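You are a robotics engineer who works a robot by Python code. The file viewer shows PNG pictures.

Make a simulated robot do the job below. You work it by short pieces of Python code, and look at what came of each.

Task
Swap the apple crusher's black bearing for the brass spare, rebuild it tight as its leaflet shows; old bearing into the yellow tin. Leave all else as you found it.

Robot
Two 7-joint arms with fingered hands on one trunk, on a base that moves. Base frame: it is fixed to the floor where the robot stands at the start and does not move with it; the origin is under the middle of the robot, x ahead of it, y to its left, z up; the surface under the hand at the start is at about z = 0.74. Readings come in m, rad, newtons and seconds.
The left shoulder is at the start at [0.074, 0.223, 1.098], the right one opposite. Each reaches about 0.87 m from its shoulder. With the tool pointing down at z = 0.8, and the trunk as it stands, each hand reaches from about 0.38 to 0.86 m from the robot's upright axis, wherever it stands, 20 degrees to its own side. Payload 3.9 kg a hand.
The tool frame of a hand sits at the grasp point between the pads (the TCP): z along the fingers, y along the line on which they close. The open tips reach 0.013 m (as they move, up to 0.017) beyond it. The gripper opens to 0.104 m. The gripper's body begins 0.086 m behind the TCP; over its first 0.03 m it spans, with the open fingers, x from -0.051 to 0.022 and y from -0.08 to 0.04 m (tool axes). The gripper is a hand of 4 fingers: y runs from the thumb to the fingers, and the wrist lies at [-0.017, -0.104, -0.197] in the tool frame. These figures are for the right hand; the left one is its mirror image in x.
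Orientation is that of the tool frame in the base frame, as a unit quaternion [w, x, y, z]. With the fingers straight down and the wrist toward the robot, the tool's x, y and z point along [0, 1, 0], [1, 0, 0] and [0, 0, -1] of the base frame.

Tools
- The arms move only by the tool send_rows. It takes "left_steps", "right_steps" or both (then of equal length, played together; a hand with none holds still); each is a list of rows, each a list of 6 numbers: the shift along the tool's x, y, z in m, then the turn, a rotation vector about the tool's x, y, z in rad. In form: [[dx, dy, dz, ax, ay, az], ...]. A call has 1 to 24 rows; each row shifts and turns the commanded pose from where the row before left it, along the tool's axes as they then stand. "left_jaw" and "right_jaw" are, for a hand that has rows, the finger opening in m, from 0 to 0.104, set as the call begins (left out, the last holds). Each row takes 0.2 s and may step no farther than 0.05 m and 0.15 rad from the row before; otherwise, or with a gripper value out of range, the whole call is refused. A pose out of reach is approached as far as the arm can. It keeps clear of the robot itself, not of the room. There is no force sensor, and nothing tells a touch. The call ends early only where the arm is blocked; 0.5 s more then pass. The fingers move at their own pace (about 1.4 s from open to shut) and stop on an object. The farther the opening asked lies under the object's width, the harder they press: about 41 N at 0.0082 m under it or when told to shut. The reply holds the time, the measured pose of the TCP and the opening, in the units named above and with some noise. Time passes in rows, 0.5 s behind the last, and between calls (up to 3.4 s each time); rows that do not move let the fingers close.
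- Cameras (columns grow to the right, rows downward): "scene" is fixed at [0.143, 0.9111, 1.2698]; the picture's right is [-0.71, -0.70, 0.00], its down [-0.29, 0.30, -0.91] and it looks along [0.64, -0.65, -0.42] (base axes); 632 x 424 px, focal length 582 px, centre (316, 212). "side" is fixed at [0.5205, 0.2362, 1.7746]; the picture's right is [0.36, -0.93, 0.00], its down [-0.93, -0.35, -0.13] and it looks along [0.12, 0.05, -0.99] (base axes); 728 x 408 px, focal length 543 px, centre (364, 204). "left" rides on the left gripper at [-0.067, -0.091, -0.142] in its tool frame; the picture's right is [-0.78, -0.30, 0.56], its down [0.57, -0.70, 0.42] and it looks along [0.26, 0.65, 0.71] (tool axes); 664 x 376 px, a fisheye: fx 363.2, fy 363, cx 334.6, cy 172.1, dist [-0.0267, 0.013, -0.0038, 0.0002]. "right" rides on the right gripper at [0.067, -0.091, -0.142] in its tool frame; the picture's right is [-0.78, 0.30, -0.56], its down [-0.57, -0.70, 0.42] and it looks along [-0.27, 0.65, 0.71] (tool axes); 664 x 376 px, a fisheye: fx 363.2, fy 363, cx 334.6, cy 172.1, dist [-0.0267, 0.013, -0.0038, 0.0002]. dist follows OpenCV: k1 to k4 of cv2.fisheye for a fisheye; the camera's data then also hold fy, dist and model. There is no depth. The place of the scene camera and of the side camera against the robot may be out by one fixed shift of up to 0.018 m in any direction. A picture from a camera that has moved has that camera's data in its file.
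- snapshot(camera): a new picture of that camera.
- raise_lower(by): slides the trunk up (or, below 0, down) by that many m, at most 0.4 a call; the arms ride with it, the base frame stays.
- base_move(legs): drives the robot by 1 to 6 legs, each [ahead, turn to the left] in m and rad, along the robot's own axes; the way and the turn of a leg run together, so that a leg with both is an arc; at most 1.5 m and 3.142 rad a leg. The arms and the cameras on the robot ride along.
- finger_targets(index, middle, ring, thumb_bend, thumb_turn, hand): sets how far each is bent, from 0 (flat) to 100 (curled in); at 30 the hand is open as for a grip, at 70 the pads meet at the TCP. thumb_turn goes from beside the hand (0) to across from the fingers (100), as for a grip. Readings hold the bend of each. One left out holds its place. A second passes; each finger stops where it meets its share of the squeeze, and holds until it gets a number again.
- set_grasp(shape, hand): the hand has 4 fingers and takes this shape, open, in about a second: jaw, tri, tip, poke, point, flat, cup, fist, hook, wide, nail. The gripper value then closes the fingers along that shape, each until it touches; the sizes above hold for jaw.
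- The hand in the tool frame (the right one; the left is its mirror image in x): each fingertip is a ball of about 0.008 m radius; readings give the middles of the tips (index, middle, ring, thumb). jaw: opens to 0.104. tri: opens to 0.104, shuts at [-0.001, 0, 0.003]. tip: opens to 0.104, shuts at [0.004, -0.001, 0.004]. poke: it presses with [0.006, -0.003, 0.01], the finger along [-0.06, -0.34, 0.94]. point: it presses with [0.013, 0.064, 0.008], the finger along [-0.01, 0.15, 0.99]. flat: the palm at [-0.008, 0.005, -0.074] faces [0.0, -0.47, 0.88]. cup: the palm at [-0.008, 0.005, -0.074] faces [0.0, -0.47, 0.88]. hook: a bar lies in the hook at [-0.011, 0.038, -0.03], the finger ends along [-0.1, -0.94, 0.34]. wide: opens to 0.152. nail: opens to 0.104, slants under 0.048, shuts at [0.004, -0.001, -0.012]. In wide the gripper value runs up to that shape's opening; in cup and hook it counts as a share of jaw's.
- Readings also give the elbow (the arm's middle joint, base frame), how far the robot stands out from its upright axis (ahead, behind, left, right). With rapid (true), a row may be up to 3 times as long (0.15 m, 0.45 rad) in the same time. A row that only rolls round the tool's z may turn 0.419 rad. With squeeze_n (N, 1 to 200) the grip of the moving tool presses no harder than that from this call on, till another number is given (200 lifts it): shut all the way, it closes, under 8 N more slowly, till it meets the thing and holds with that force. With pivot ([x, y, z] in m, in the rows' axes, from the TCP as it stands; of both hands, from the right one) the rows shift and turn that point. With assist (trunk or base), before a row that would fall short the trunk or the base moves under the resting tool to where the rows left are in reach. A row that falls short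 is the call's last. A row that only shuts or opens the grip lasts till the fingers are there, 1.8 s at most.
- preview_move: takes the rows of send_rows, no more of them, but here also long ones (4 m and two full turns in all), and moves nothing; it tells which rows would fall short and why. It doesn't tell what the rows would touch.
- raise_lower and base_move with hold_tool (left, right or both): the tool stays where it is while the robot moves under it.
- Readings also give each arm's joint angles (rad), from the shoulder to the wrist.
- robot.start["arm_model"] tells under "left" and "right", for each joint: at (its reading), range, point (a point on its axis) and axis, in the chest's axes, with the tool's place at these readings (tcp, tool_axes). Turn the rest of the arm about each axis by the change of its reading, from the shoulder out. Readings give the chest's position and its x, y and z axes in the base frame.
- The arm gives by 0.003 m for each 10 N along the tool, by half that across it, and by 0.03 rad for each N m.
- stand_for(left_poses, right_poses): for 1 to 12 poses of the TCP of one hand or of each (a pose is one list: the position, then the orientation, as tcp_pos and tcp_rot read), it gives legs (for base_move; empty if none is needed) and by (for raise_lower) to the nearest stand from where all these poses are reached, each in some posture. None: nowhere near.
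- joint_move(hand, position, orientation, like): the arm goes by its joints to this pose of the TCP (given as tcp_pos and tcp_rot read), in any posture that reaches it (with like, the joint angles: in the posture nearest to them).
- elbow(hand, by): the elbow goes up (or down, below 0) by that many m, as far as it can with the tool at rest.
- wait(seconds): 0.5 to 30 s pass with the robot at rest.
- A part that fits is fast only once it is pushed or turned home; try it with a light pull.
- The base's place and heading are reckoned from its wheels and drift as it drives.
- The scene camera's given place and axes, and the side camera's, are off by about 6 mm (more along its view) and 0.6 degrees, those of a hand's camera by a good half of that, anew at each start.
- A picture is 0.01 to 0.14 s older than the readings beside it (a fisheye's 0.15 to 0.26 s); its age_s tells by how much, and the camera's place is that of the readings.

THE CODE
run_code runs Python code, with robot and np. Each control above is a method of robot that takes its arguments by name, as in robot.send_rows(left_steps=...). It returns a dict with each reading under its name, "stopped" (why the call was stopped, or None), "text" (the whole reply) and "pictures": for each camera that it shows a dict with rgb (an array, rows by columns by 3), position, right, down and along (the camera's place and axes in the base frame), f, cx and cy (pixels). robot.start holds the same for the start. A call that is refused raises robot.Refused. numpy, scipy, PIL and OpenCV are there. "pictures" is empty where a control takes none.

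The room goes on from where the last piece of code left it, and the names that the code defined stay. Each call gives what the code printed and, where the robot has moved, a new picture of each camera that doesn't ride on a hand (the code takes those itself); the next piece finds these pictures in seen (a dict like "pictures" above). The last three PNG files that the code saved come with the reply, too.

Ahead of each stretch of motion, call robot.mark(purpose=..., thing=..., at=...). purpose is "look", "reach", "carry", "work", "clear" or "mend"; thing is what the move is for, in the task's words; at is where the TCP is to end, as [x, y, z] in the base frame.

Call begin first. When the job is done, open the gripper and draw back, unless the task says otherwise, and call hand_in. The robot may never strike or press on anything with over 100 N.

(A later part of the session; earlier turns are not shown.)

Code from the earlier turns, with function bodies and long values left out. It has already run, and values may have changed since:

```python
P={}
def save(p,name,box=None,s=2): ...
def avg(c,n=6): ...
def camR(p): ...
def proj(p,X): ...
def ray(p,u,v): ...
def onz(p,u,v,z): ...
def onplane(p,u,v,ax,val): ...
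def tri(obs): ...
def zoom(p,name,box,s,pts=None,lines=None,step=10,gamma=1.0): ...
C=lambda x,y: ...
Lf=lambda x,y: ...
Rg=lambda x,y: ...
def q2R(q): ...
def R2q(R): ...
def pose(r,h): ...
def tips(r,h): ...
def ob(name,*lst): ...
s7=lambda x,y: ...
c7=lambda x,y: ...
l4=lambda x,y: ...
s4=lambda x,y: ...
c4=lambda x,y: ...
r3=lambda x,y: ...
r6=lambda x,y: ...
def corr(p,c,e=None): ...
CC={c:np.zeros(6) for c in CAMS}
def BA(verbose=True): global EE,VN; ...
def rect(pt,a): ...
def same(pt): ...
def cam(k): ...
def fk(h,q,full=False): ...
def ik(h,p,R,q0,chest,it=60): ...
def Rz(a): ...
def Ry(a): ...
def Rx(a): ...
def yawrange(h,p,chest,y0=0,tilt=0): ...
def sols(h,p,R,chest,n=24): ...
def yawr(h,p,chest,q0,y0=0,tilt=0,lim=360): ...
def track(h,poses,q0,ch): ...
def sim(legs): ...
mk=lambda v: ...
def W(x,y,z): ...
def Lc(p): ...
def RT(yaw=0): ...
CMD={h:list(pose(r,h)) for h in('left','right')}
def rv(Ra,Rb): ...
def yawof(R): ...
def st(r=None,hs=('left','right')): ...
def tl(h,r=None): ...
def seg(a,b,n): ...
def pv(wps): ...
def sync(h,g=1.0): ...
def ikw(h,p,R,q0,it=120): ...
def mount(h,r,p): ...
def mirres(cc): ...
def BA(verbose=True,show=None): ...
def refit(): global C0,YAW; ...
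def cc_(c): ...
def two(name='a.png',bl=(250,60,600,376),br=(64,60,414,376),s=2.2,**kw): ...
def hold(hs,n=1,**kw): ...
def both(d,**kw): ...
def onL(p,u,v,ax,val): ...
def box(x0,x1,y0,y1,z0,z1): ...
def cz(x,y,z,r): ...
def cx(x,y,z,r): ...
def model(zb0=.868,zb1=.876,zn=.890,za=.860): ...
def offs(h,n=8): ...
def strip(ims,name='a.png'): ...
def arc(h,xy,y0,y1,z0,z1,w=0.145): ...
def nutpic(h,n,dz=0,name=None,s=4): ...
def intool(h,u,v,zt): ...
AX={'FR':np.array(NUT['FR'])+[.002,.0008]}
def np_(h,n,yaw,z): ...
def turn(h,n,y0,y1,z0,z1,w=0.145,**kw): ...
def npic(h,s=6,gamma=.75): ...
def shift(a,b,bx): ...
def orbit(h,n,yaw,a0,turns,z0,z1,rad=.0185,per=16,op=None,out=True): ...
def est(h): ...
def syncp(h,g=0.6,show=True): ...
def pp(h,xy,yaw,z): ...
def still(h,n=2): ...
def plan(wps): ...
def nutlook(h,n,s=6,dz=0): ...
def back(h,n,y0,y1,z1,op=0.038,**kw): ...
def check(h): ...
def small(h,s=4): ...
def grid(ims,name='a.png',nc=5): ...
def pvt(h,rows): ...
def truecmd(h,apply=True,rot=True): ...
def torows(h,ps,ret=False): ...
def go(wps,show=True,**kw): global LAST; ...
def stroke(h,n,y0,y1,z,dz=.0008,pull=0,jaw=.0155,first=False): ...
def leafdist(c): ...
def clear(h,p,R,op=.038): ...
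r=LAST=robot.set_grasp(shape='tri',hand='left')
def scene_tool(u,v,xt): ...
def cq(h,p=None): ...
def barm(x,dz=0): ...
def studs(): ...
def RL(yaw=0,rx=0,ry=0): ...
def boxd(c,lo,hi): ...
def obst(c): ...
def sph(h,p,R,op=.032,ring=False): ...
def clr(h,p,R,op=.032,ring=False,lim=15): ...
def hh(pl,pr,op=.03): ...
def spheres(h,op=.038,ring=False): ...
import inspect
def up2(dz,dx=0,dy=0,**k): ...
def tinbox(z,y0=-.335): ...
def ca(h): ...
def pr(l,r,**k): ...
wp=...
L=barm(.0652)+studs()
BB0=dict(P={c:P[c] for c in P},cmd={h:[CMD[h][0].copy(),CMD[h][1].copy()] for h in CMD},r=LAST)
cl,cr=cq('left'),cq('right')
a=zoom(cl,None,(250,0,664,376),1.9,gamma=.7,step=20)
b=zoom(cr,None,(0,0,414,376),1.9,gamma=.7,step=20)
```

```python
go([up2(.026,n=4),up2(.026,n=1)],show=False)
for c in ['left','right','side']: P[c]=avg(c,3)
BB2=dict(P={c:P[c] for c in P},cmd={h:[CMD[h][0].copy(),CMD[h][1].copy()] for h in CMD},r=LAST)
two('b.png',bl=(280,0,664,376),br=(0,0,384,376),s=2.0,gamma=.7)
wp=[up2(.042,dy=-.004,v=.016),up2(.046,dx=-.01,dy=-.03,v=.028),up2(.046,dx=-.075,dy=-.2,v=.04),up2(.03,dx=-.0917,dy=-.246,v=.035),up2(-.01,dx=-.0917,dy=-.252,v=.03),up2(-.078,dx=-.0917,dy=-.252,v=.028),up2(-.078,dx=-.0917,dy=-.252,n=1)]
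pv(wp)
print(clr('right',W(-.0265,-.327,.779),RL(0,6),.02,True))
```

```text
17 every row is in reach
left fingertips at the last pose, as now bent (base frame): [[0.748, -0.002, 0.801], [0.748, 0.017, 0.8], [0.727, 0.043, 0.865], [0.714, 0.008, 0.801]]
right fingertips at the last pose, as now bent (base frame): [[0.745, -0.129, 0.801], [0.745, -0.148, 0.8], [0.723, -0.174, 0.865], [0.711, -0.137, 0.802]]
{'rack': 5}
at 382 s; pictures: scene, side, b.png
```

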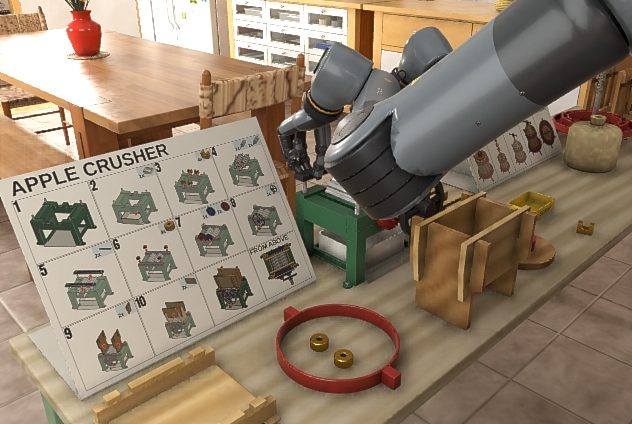

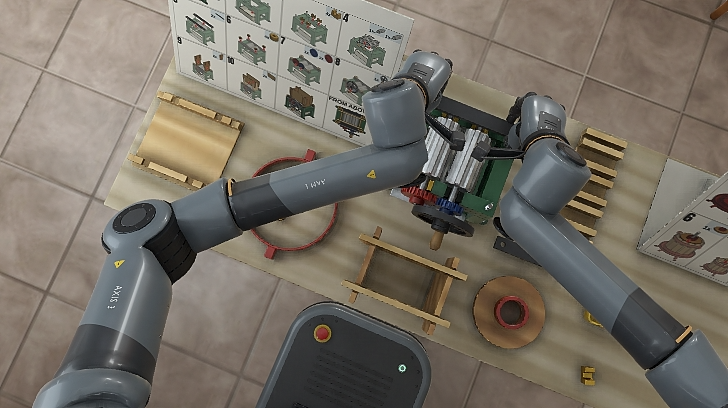

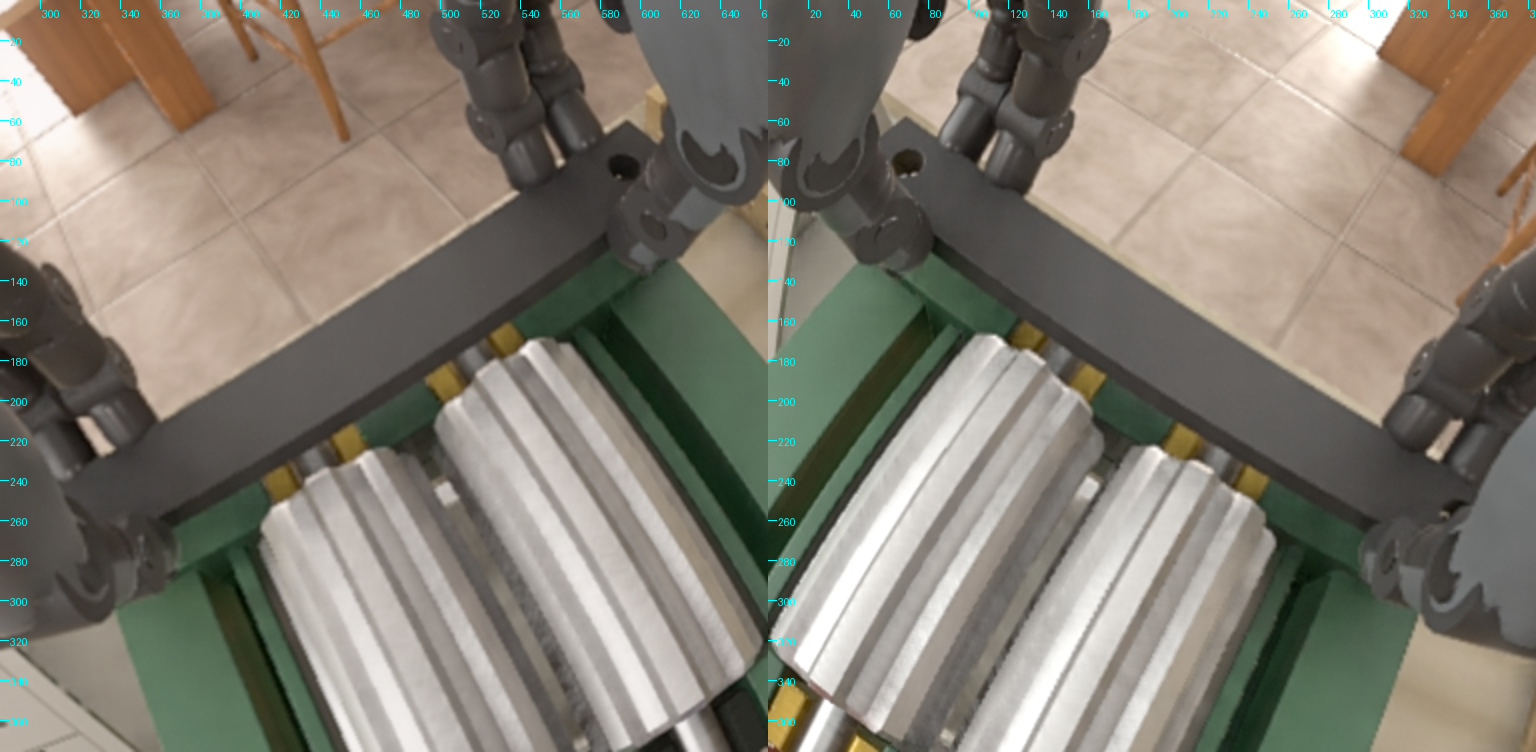

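```python
go(wp)
for c in ['left','right','side']: P[c]=avg(c,3)
cl,cr=cq('left'),cq('right')
L=box(-.0415,-.0325,-.3045,-.2265,.742,.7712)+box(-.0205,-.0115,-.3045,-.2265,.742,.7712)
a=zoom(cl,None,(200,0,664,376),1.7,gamma=.7,lines=L,step=20); b=zoom(cr,None,(0,0,464,376),1.7,gamma=.7,lines=L,step=20); strip([a,b],'a.png')
zoom(P['side'],'b.png',(370,80,530,260),6,gamma=.8,step=20)
zoom(P['side'],'c.png',(480,120,728,340),4,gamma=.8,step=20)
```

```text
t=385.5 left L=[-0.0274 -0.1828  0.8041] yaw=0.1 err(mm,L)=[-0.8  0.2  0.7] rot(deg)=[-0.1  0.   0.1] op=0.0174 bend=[63.0, 63.0, 100.0, 62.0, 100.0] q=[ 0.82 -0.04 -1.34  1.    0.13 -1.08  1.57]
t=385.5 right L=[-0.028  -0.3262  0.8036] yaw=-0.1 err(mm,L)=[-1.5  0.8  0.1] rot(deg)=[-0.1 -0.  -0.1] op=0.0178 bend=[63.0, 63.0, 100.0, 62.0, 100.0] q=[ 0.56  1.23 -1.32  1.66  0.3  -0.41  1.42]
at 386 s; pictures: scene, side, a.png, b.png, c.png
```

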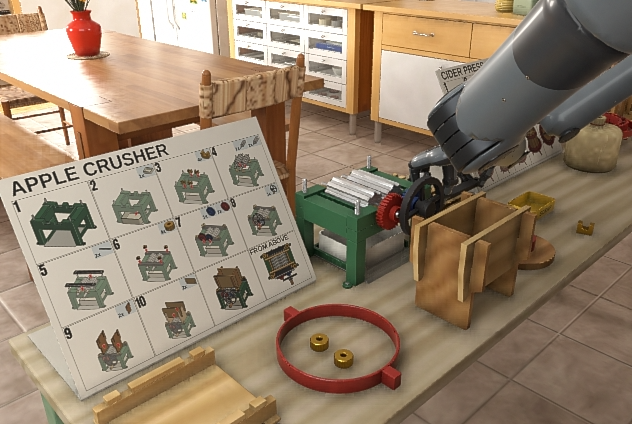

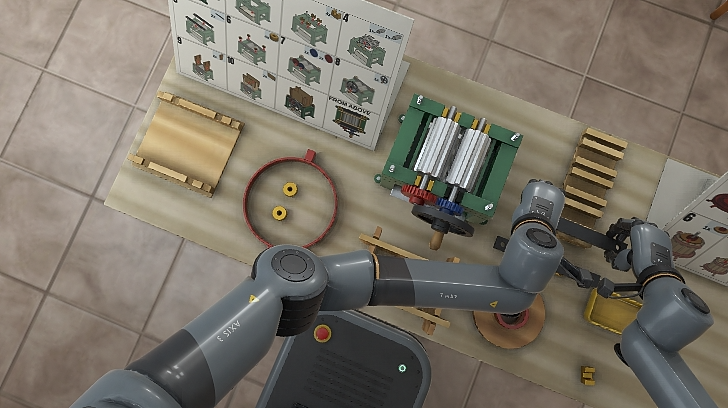

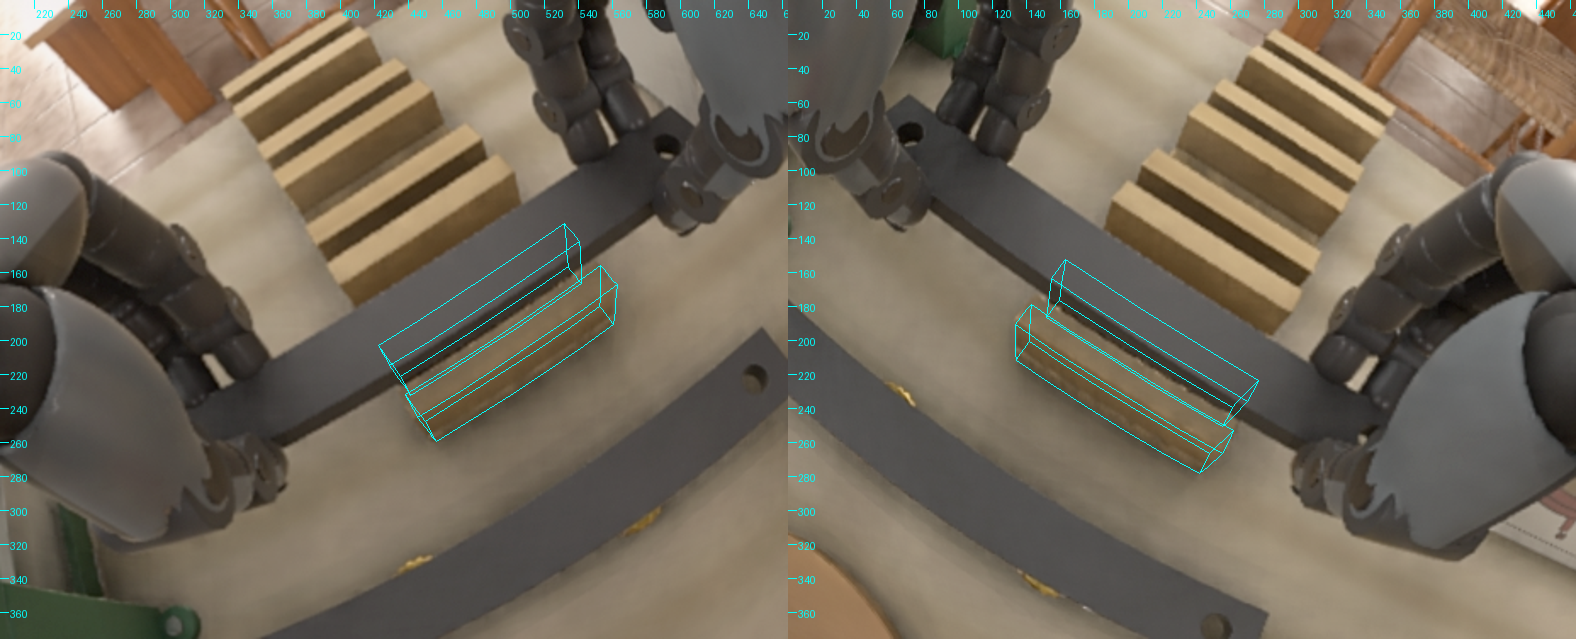

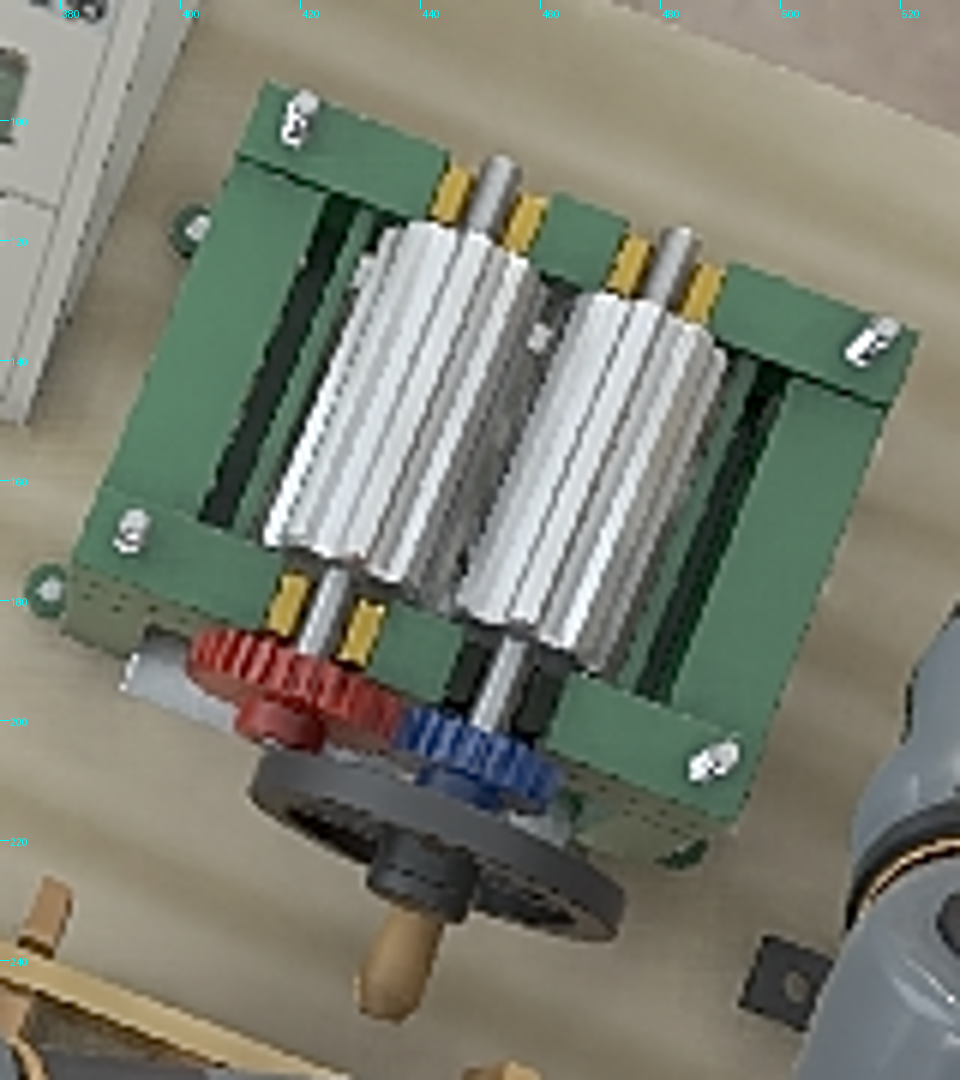

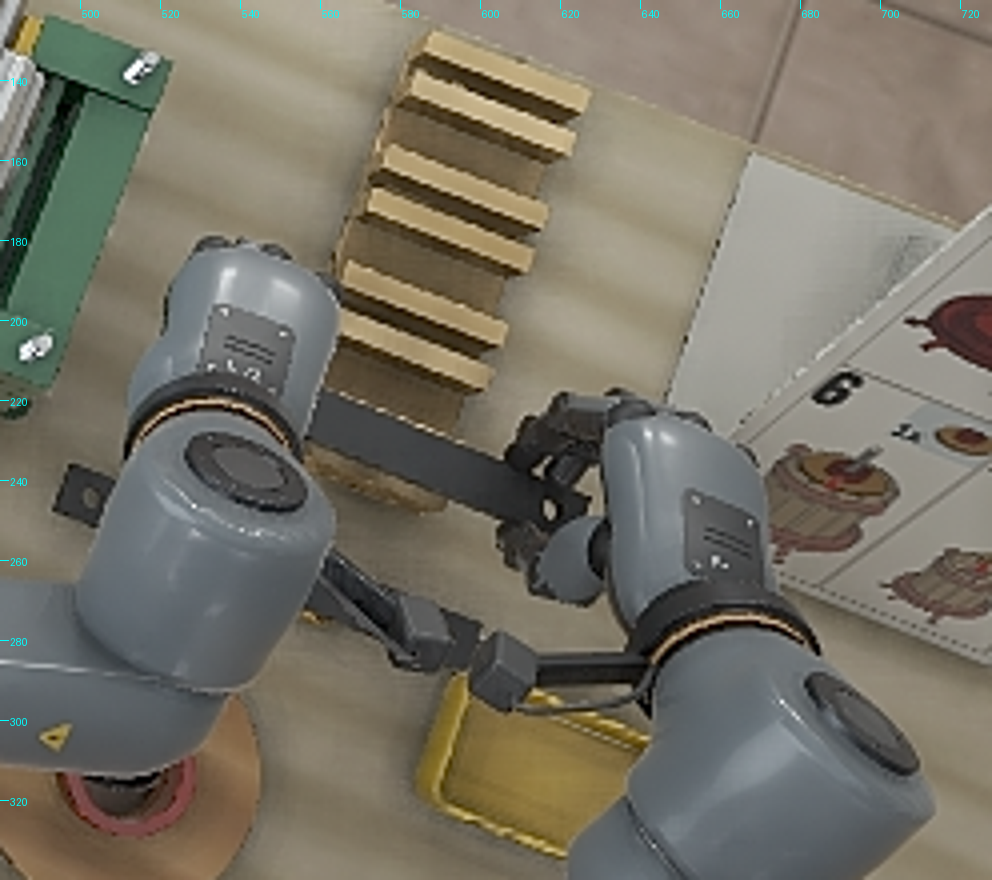

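```python
print(onL(cl,591,86,2,.8035).round(4),onL(cr,71,77.6,2,.8035).round(4))
go([up2(-.094,dx=-.0915,dy=-.252,n=2),up2(-.102,dx=-.0915,dy=-.252,n=3),up2(-.102,dx=-.0915,dy=-.252,n=1)])
for c in ['left','right','side']: P[c]=avg(c,3)
BB3=dict(P={c:P[c] for c in P},cmd={h:[CMD[h][0].copy(),CMD[h][1].copy()] for h in CMD},r=LAST)
cl,cr=cq('left'),cq('right')
a=zoom(cl,None,(200,0,664,376),1.7,gamma=.7,lines=L,step=20); b=zoom(cr,None,(0,0,464,376),1.7,gamma=.7,lines=L,step=20); strip([a,b],'a.png')
```

```text
[-0.0285 -0.336   0.8035] [-0.0244 -0.1655  0.8035]
t=386.9 left L=[-0.0257 -0.1824  0.7802] yaw=0.1 err(mm,L)=[0.7 0.5 0.8] rot(deg)=[-0.3 -0.1  0.1] op=0.0174 bend=[63.0, 63.0, 100.0, 62.0, 100.0] q=[ 0.9  -0.04 -1.51  0.92  0.24 -0.99  1.69]
t=386.9 right L=[-0.0249 -0.327   0.7816] yaw=-0.0 err(mm,L)=[1.3 0.  2.1] rot(deg)=[-0.2 -0.1 -0. ] op=0.0179 bend=[63.0, 63.0, 100.0, 62.0, 100.0] q=[ 0.53  1.16 -1.31  1.57  0.26 -0.38  1.42]
at 387 s; pictures: scene, side, a.png
```

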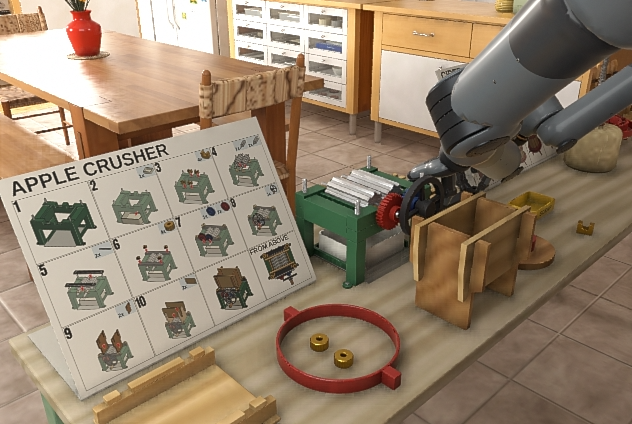

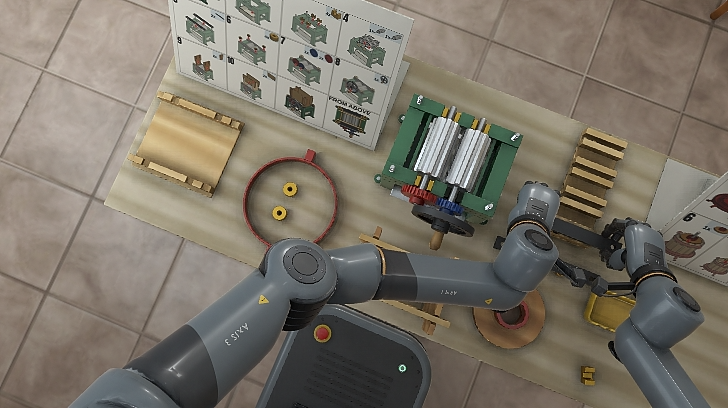

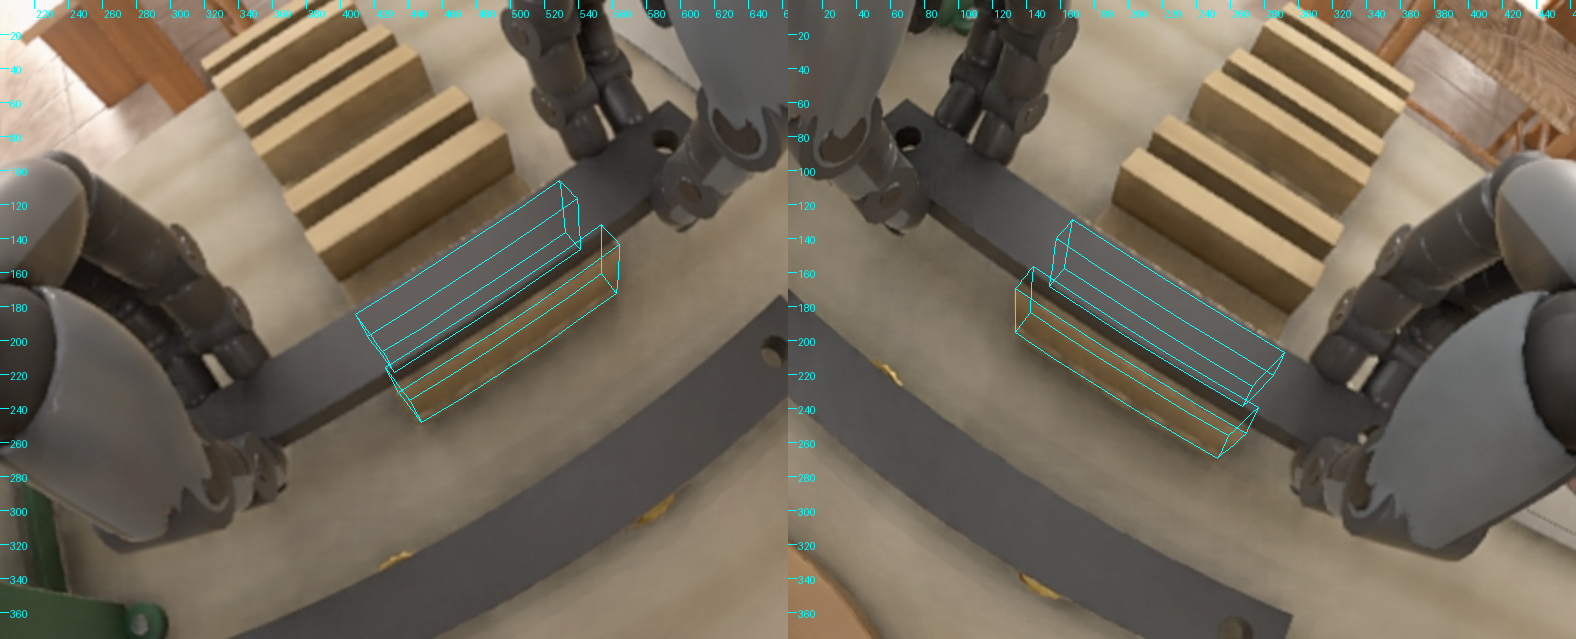

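```python
robot.mark(purpose='clear',thing='back bar',at=list(W(-.0263,-.327,.805)))
hold(['left','right'],1,left_jaw=.029,right_jaw=.029,show=False)
go([up2(-.075,dx=-.0915,dy=-.252,v=.014)],show=False)
robot.mark(purpose='reach',thing='drive roller',at=list(W(.001,-.0274,.884)))
wp=[pr((-.026,-.183,.88),(-.028,-.325,.88),v=.04),
    dict(left=(W(-.02,-.15,.94),RL(0,-4)),right=(W(-.03,-.30,.935),None),v=.04),
    dict(left=(W(-.002,-.05,.945),RL(0,0)),right=(W(-.03,-.235,.94),None),v=.04),
    dict(left=(W(.001,-.0274,.925),RL(0,0)),right=(W(-.03,-.225,.94),None),v=.02),
    dict(left=(W(.001,-.0274,.925),RL(0,0)),right=(W(-.03,-.225,.94),None),n=1)]
go(wp,left_jaw=.104)
for c in ['left','right','side','scene']: P[c]=avg(c,3)
cl,cr=cq('left'),cq('right')
strip([zoom(cl,None,(100,0,664,376),1.5,gamma=.7,step=20),zoom(cr,None,(0,0,464,376),1.5,gamma=.7,step=20)],'a.png')
print(LAST['left_fingertips'],tl('left').round(4))
```

```text
t=391.6 left L=[ 0.001  -0.0279  0.9257] yaw=0.1 err(mm,L)=[ 0.  -0.5  0.7] rot(deg)=[ 0.1 -0.2  0.1] op=0.1028 bend=[31.0, 30.0, 95.0, 30.0, 97.0] q=[ 0.91  0.55 -1.28  1.71  0.37 -1.32  1.45]
t=391.6 right L=[-0.0316 -0.2243  0.9414] yaw=-0.1 err(mm,L)=[-1.6  0.7  1.4] rot(deg)=[-0.2 -0.1 -0.1] op=0.03 bend=[59.0, 59.0, 95.0, 58.0, 100.0] q=[ 0.8   1.34 -1.32  2.09  0.5  -0.8   1.43]
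[[-0.0119, 0.0575, 0.0028], [0.0106, 0.0605, 0.0045], [0.0299, -0.0069, -0.0542], [-0.0003, -0.0601, 0.0012]] [[ 0.0586 -0.0396  0.9231]
 [ 0.0615 -0.0171  0.9215]
 [-0.0062  0.0019  0.9799]
 [-0.0591 -0.0283  0.9242]]
at 392 s; pictures: scene, side, a.png
```

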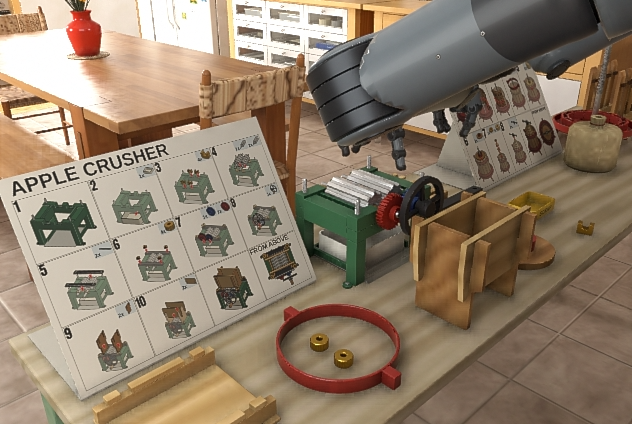

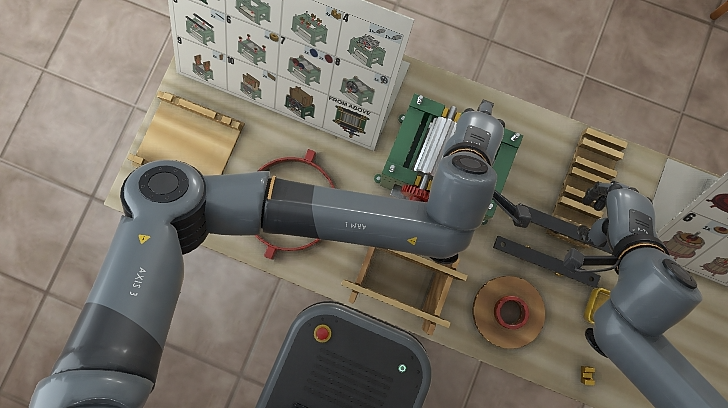

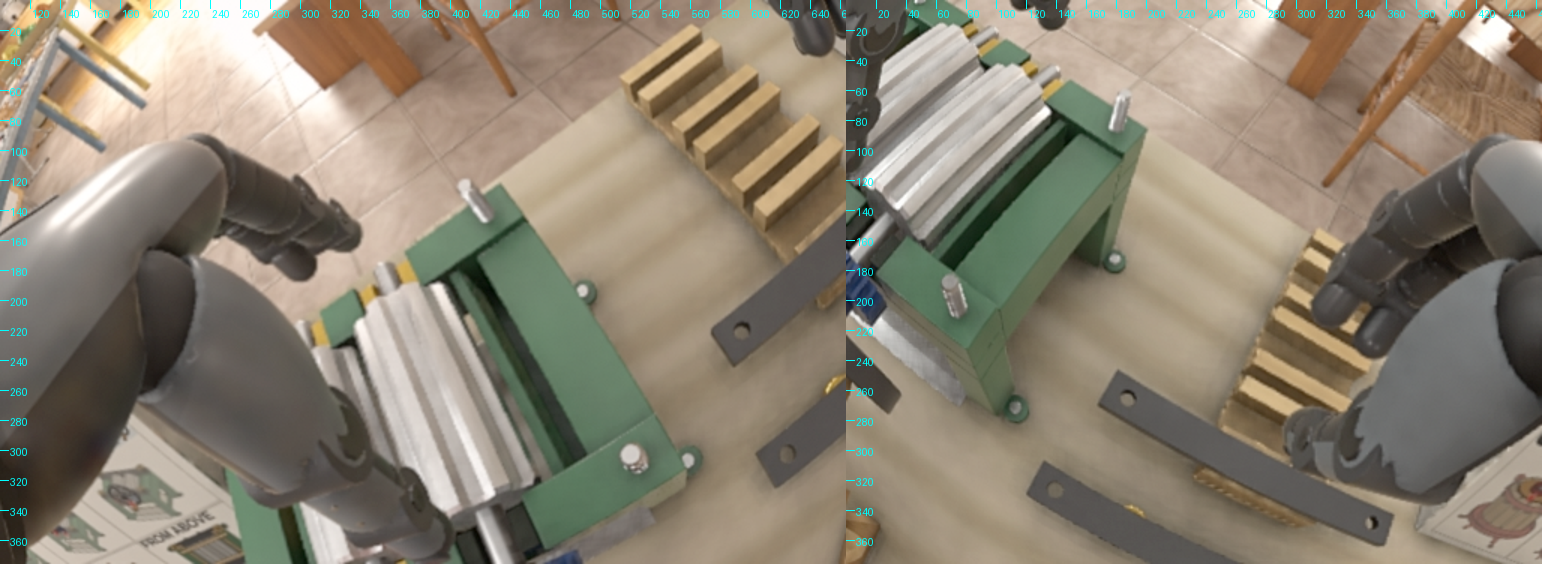

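```python
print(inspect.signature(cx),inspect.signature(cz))
def circx(x,y,z,r,n=25): 
    a=np.linspace(0,2*np.pi,n); return np.array([W(x,y+r*np.cos(t),z+r*np.sin(t)) for t in a])
ZA=.8655
LR=[circx(-.047,-.0274,ZA,.0255),circx(.049,-.0274,ZA,.0255),circx(-.047,-.0274,ZA,.006),circx(.078,-.0274,ZA,.006)]
a=zoom(cl,None,(300,150,500,376),4,gamma=.8,lines=LR); b=zoom(cr,None,(0,0,170,200),4.5,gamma=.8,lines=LR); strip([a,b],'a.png')
sc=corr(P['scene'],CC['scene']+VN['scene5'],None) if 'scene5' in VN else cc_('scene')
zoom(sc,'b.png',(320,90,460,250),6,gamma=.7,pts=list(tips(LAST,'left')),lines=LR[:2])
```

```text
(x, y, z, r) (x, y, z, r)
at 392 s; pictures: a.png, b.png
```

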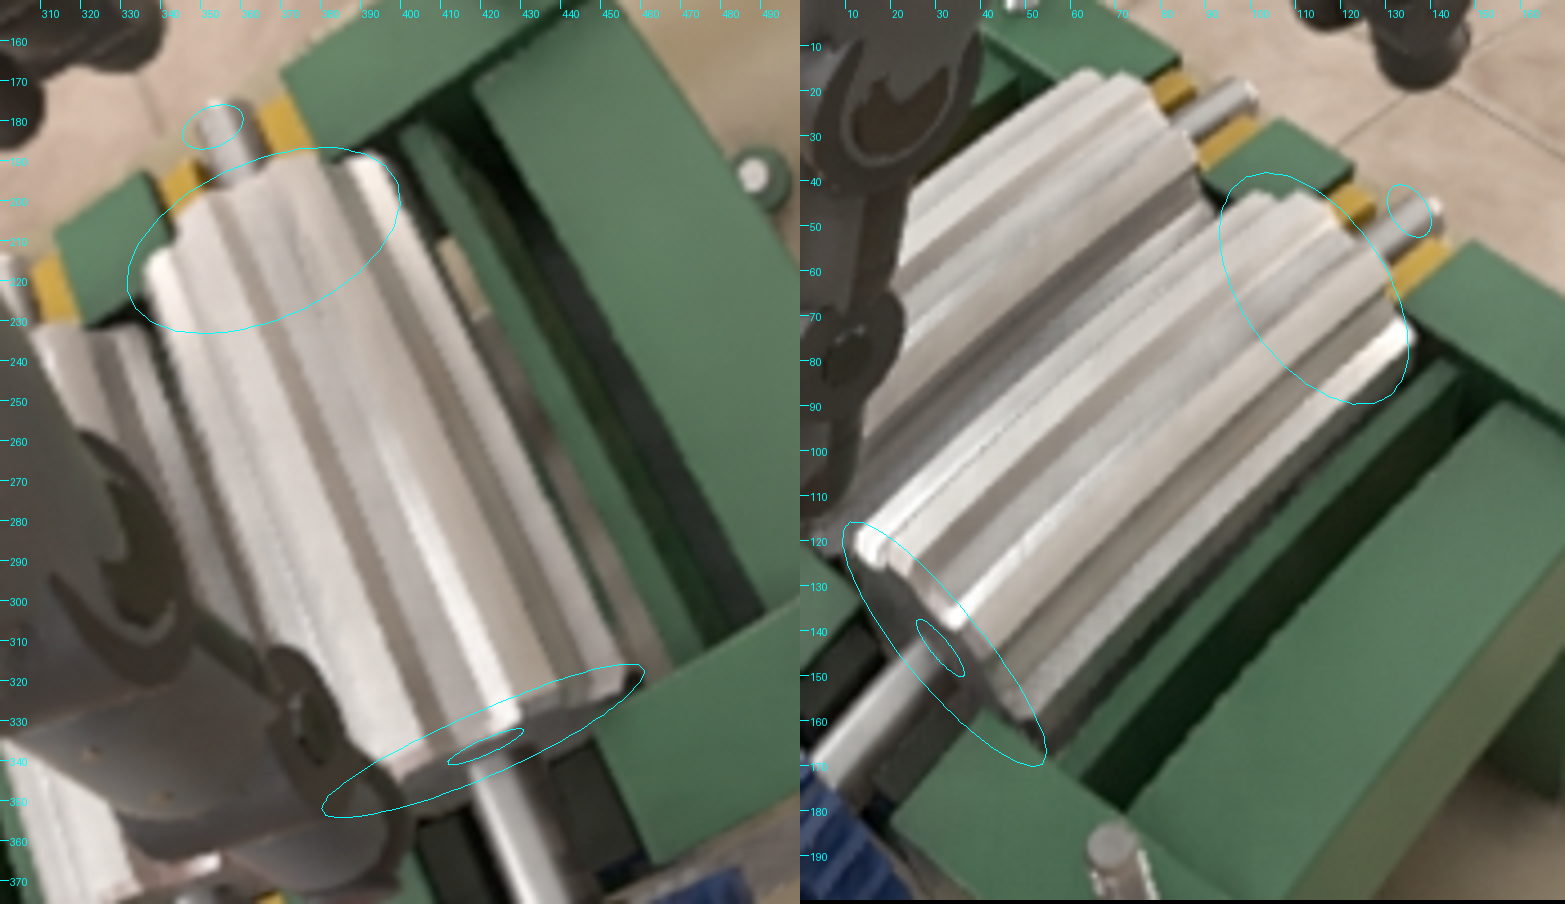

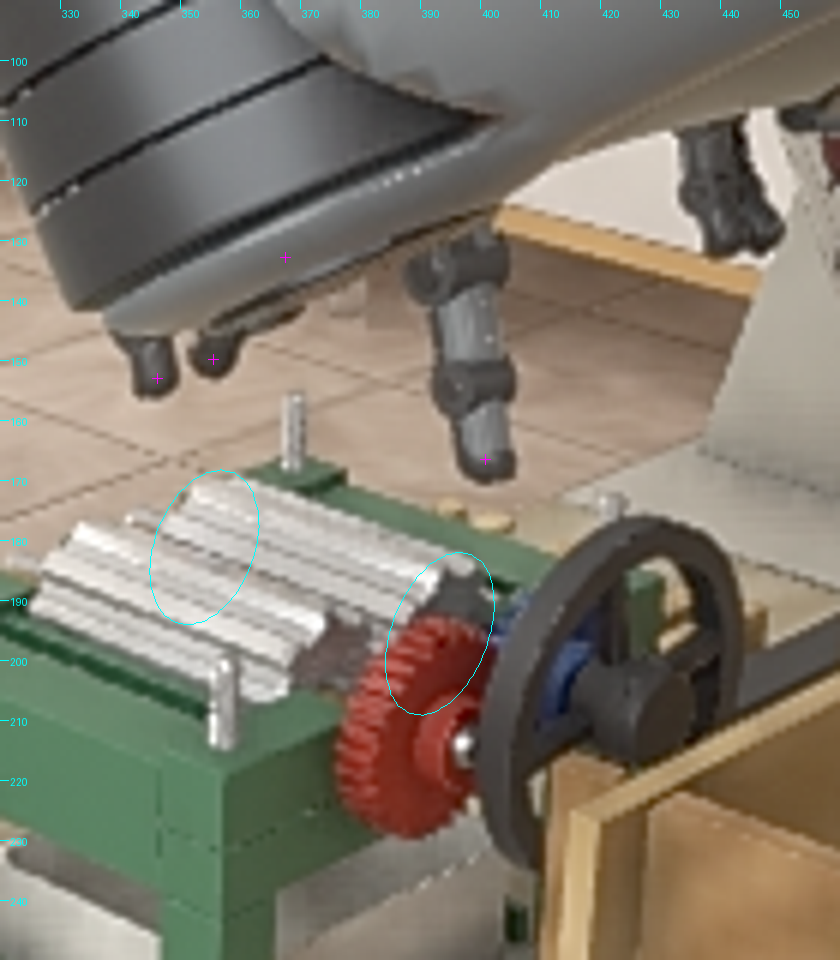

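```python
for n,(a,b) in dict(frontridge=((426,331),(34,139.5)),frontridge2=((454,322),(49,158)),rearridge=((392,189),(134,72.5)),rearjournal=((356,175),(140,45)),stud=((521.5,303.5),(69,188)),studB=((410.5,122),(186,63))).items():
    X,e=tri([(cl,*a),(cr,*b)]); print(n,Lc(X).round(4),e)
# shaft edges
for c,pts in ((cl,[(417,344),(430,376),(434,338),(447,371)]),(cr,[(25,145),(1,165),(35,154),(11,177)])):
    print([onL(c,u,v,1,-.0274).round(4) for u,v in pts],[onL(c,u,v,2,.864).round(4) for u,v in pts])
```

```text
frontridge [-0.0481 -0.0361  0.8804] [[0.2, -0.5], [-0.4, 0.1]]
frontridge2 [-0.0491 -0.0504  0.8722] [[0.1, -1.2], [-0.9, 0.4]]
rearridge [ 0.044  -0.0541  0.8785] [[0.3, -0.6], [-0.6, 0.0]]
rearjournal [ 0.0733 -0.0352  0.8759] [[0.4, -0.5], [-0.5, -0.1]]
stud [-0.0634 -0.0881  0.8971] [[-0.0, -1.2], [-0.9, 0.5]]
studB [ 0.0624 -0.089   0.8991] [[0.7, 0.1], [-0.1, -0.5]]
[array([-0.0521, -0.0274,  0.8778]), array([-0.0722, -0.0274,  0.8786]), array([-0.0472, -0.0274,  0.8432]), array([-0.0713, -0.0274,  0.8463])] [array([-0.0495, -0.0226,  0.864 ]), array([-0.071 , -0.0223,  0.864 ]), array([-0.051 , -0.0335,  0.864 ]), array([-0.0726, -0.0327,  0.864 ])]
[array([-0.0521, -0.0274,  0.8708]), array([-0.0757, -0.0274,  0.8771]), array([-0.0469, -0.0274,  0.8521]), array([-0.0732, -0.0274,  0.857 ])] [array([-0.0501, -0.0228,  0.864 ]), array([-0.0732, -0.0184,  0.864 ]), array([-0.0503, -0.0348,  0.864 ]), array([-0.0745, -0.0318,  0.864 ])]
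at 392 s; pictures: none, as the robot has not moved
```

```python
sd=dict(cam('side5'),rgb=BB3['P']['side']['rgb'])
Ls=[[W(x,-.06,.883),W(x,.06,.883)] for x in(-.049,.049)]+[[W(x,-.099,.8735),W(x,-.043,.8735)] for x in(-.0742,-.0517,.054,.0765)]+[cz(*AX[k],.8735,.004) for k in AX]
zoom(sd,'a.png',(425,105,525,215),9,lines=Ls,gamma=.9)
```

```text
at 392 s; pictures: a.png
```

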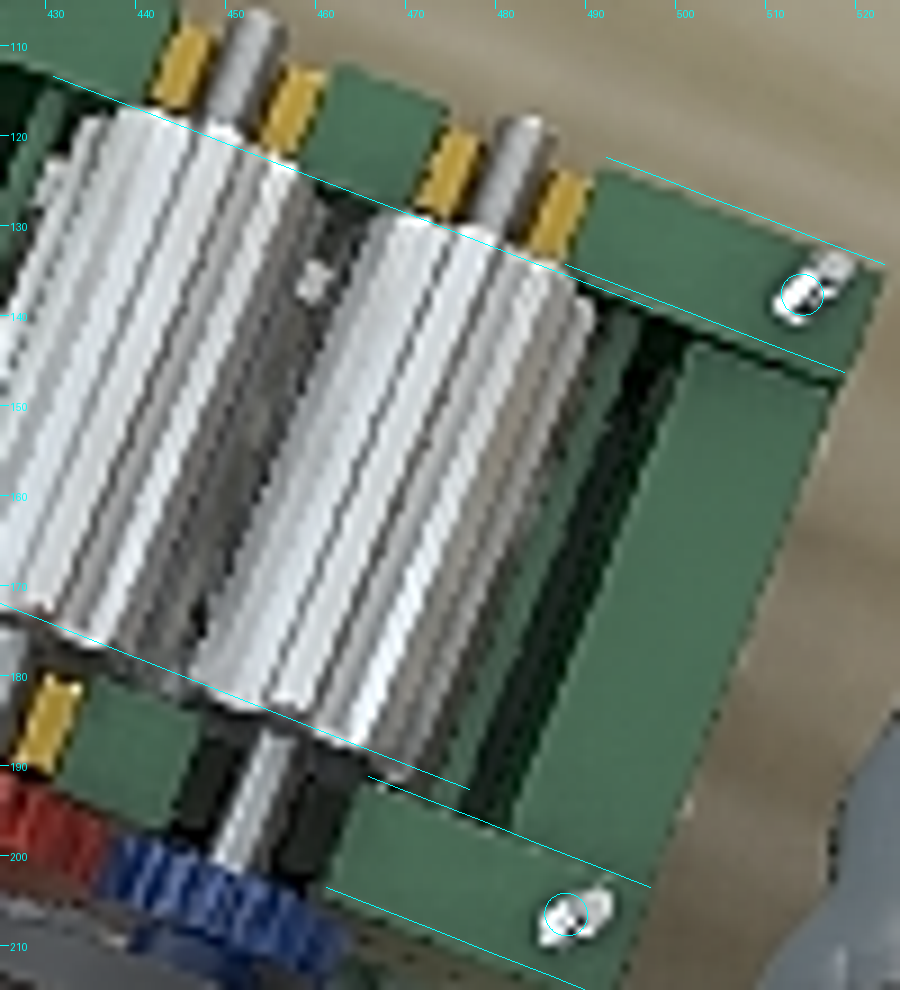

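```python
r=robot.finger_targets(index=24,middle=26,thumb_bend=25,hand='left'); LAST=r
print(r['left_fingertips'],r['left_bend'],r['left_opening'])
RROL=RL(0,0,-2.6)
go([dict(left=(W(.0012,-.0274,.90),RROL),v=.013),dict(left=(W(.0012,-.0274,.885),RROL),v=.006),still('left',1)])
print(tl('left').round(4))
for c in ['left','right','side','scene']: P[c]=avg(c,3)
cl,cr=cq('left'),cq('right')
a=zoom(cl,None,(260,110,500,376),3.3,gamma=.7); b=zoom(cr,None,(0,0,170,200),4.4,gamma=.7); strip([a,b],'a.png')
zoom(P['scene'],'b.png',(320,120,460,250),6,gamma=.7)
```

```text
[[-0.0127, 0.0643, -0.0004], [0.011, 0.067, 0.0033], [0.0299, -0.0069, -0.0542], [0.0004, -0.0644, -0.0011]] [26.0, 26.0, 95.0, 10.0, 98.0] 0.1139
t=393.8 left L=[ 0.0018 -0.0269  0.8859] yaw=0.1 err(mm,L)=[0.6 0.6 0.9] rot(deg)=[-0.1  0.3  0.1] op=0.1147 bend=[25.0, 26.0, 95.0, 10.0, 98.0] q=[ 0.86  0.52 -1.32  1.65  0.26 -1.26  1.49]
[[ 0.0673 -0.0403  0.889 ]
 [ 0.0689 -0.0158  0.8852]
 [-0.0073  0.0032  0.9397]
 [-0.0626 -0.0265  0.8844]]
at 394 s; pictures: scene, side, a.png, b.png
```

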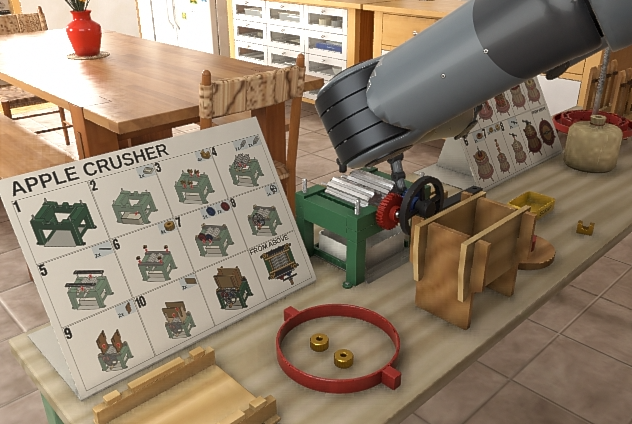

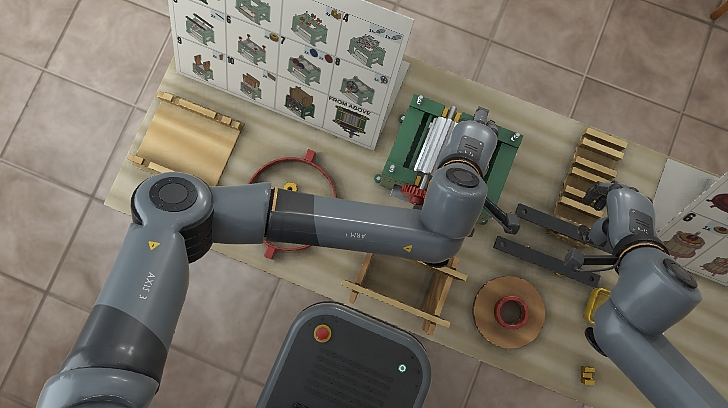

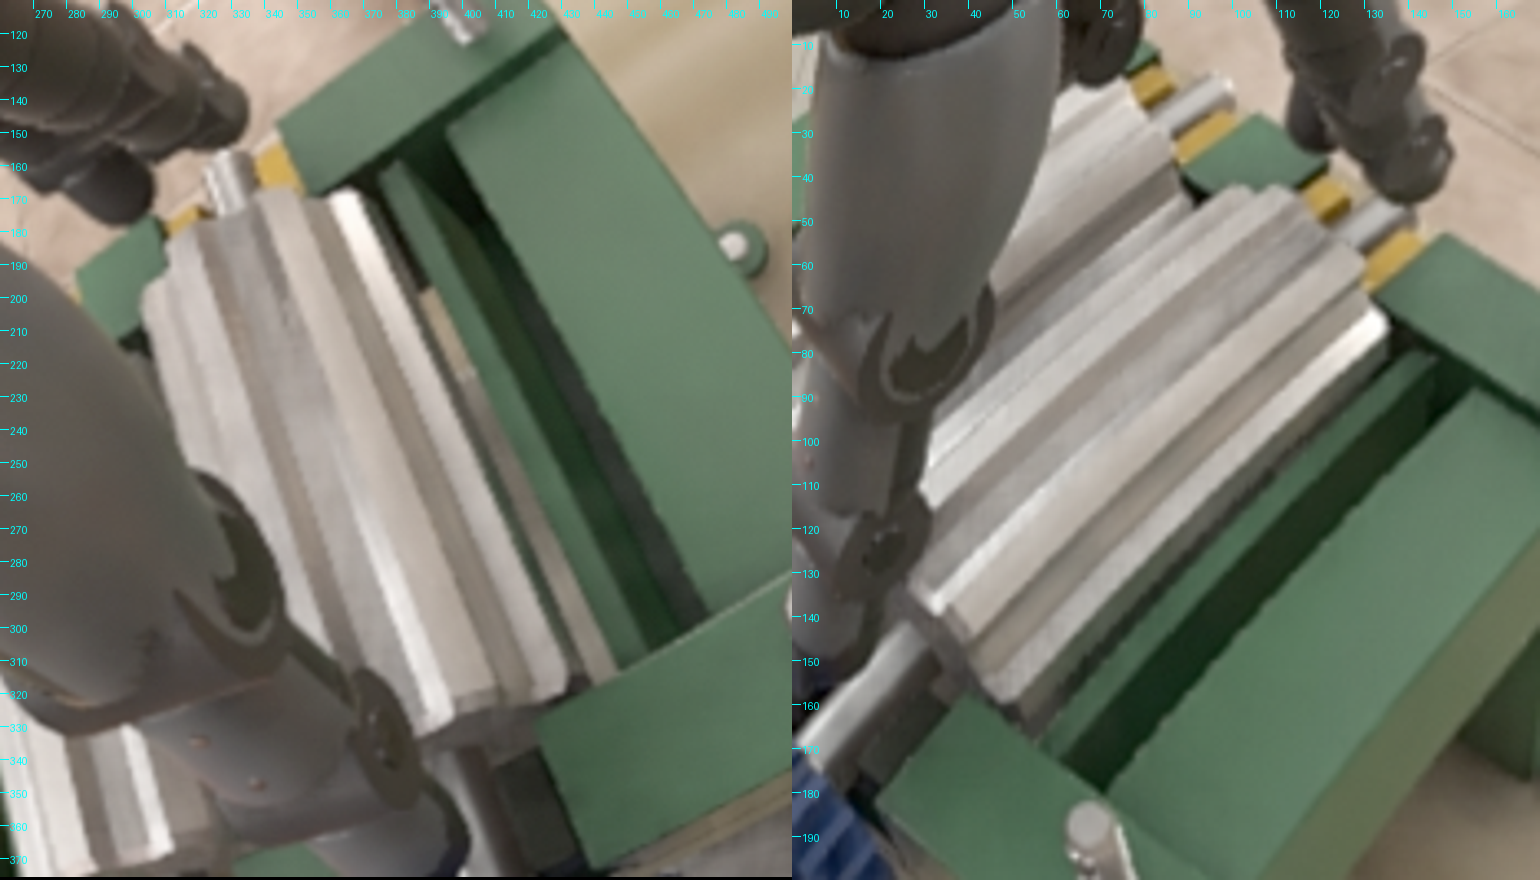

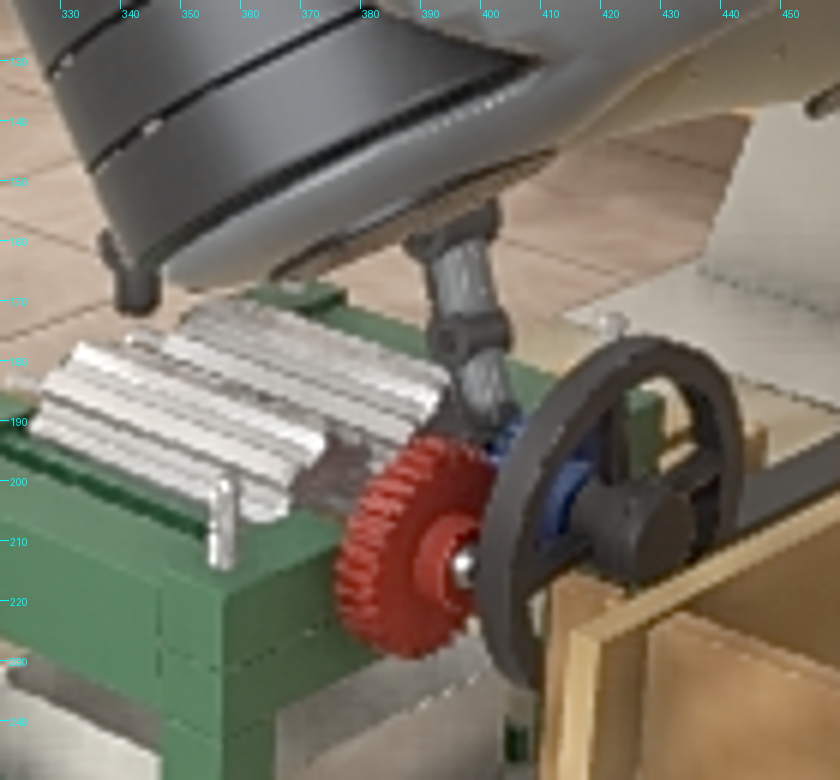

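```python
go([dict(left=(W(.0012,-.0274,.8825),RROL),n=1)],show=False)
hold(['left'],1,left_jaw=.088)
print(LAST['left_fingertips'],tl('left').round(4))
for c in ['left','right','side','scene']: P[c]=avg(c,3)
RO0=dict(P={c:P[c] for c in P},cmd={h:[CMD[h][0].copy(),CMD[h][1].copy()] for h in CMD},r=LAST)
cl,cr=cq('left'),cq('right')
a=zoom(cl,None,(260,110,500,376),3.3,gamma=.7); b=zoom(cr,None,(0,0,170,200),4.4,gamma=.7); strip([a,b],'a.png')
zoom(P['scene'],'b.png',(320,120,460,250),6,gamma=.7)
```

```text
t=395.2 left L=[ 0.0007 -0.0277  0.8838] yaw=0.1 err(mm,L)=[-0.5 -0.3  1.3] rot(deg)=[-0.2  0.2  0.1] op=0.0959 bend=[33.0, 33.0, 97.0, 32.0, 98.0] q=[ 0.86  0.52 -1.32  1.64  0.26 -1.25  1.5 ]
[[-0.0122, 0.0561, 0.0041], [0.0115, 0.0562, 0.0042], [0.0299, -0.0076, -0.0564], [0.001, -0.0565, 0.0021]] [[ 0.0569 -0.0398  0.8821]
 [ 0.057  -0.0161  0.8819]
 [-0.0092  0.0024  0.9397]
 [-0.0557 -0.0268  0.8794]]
at 395 s; pictures: scene, side, a.png, b.png
```

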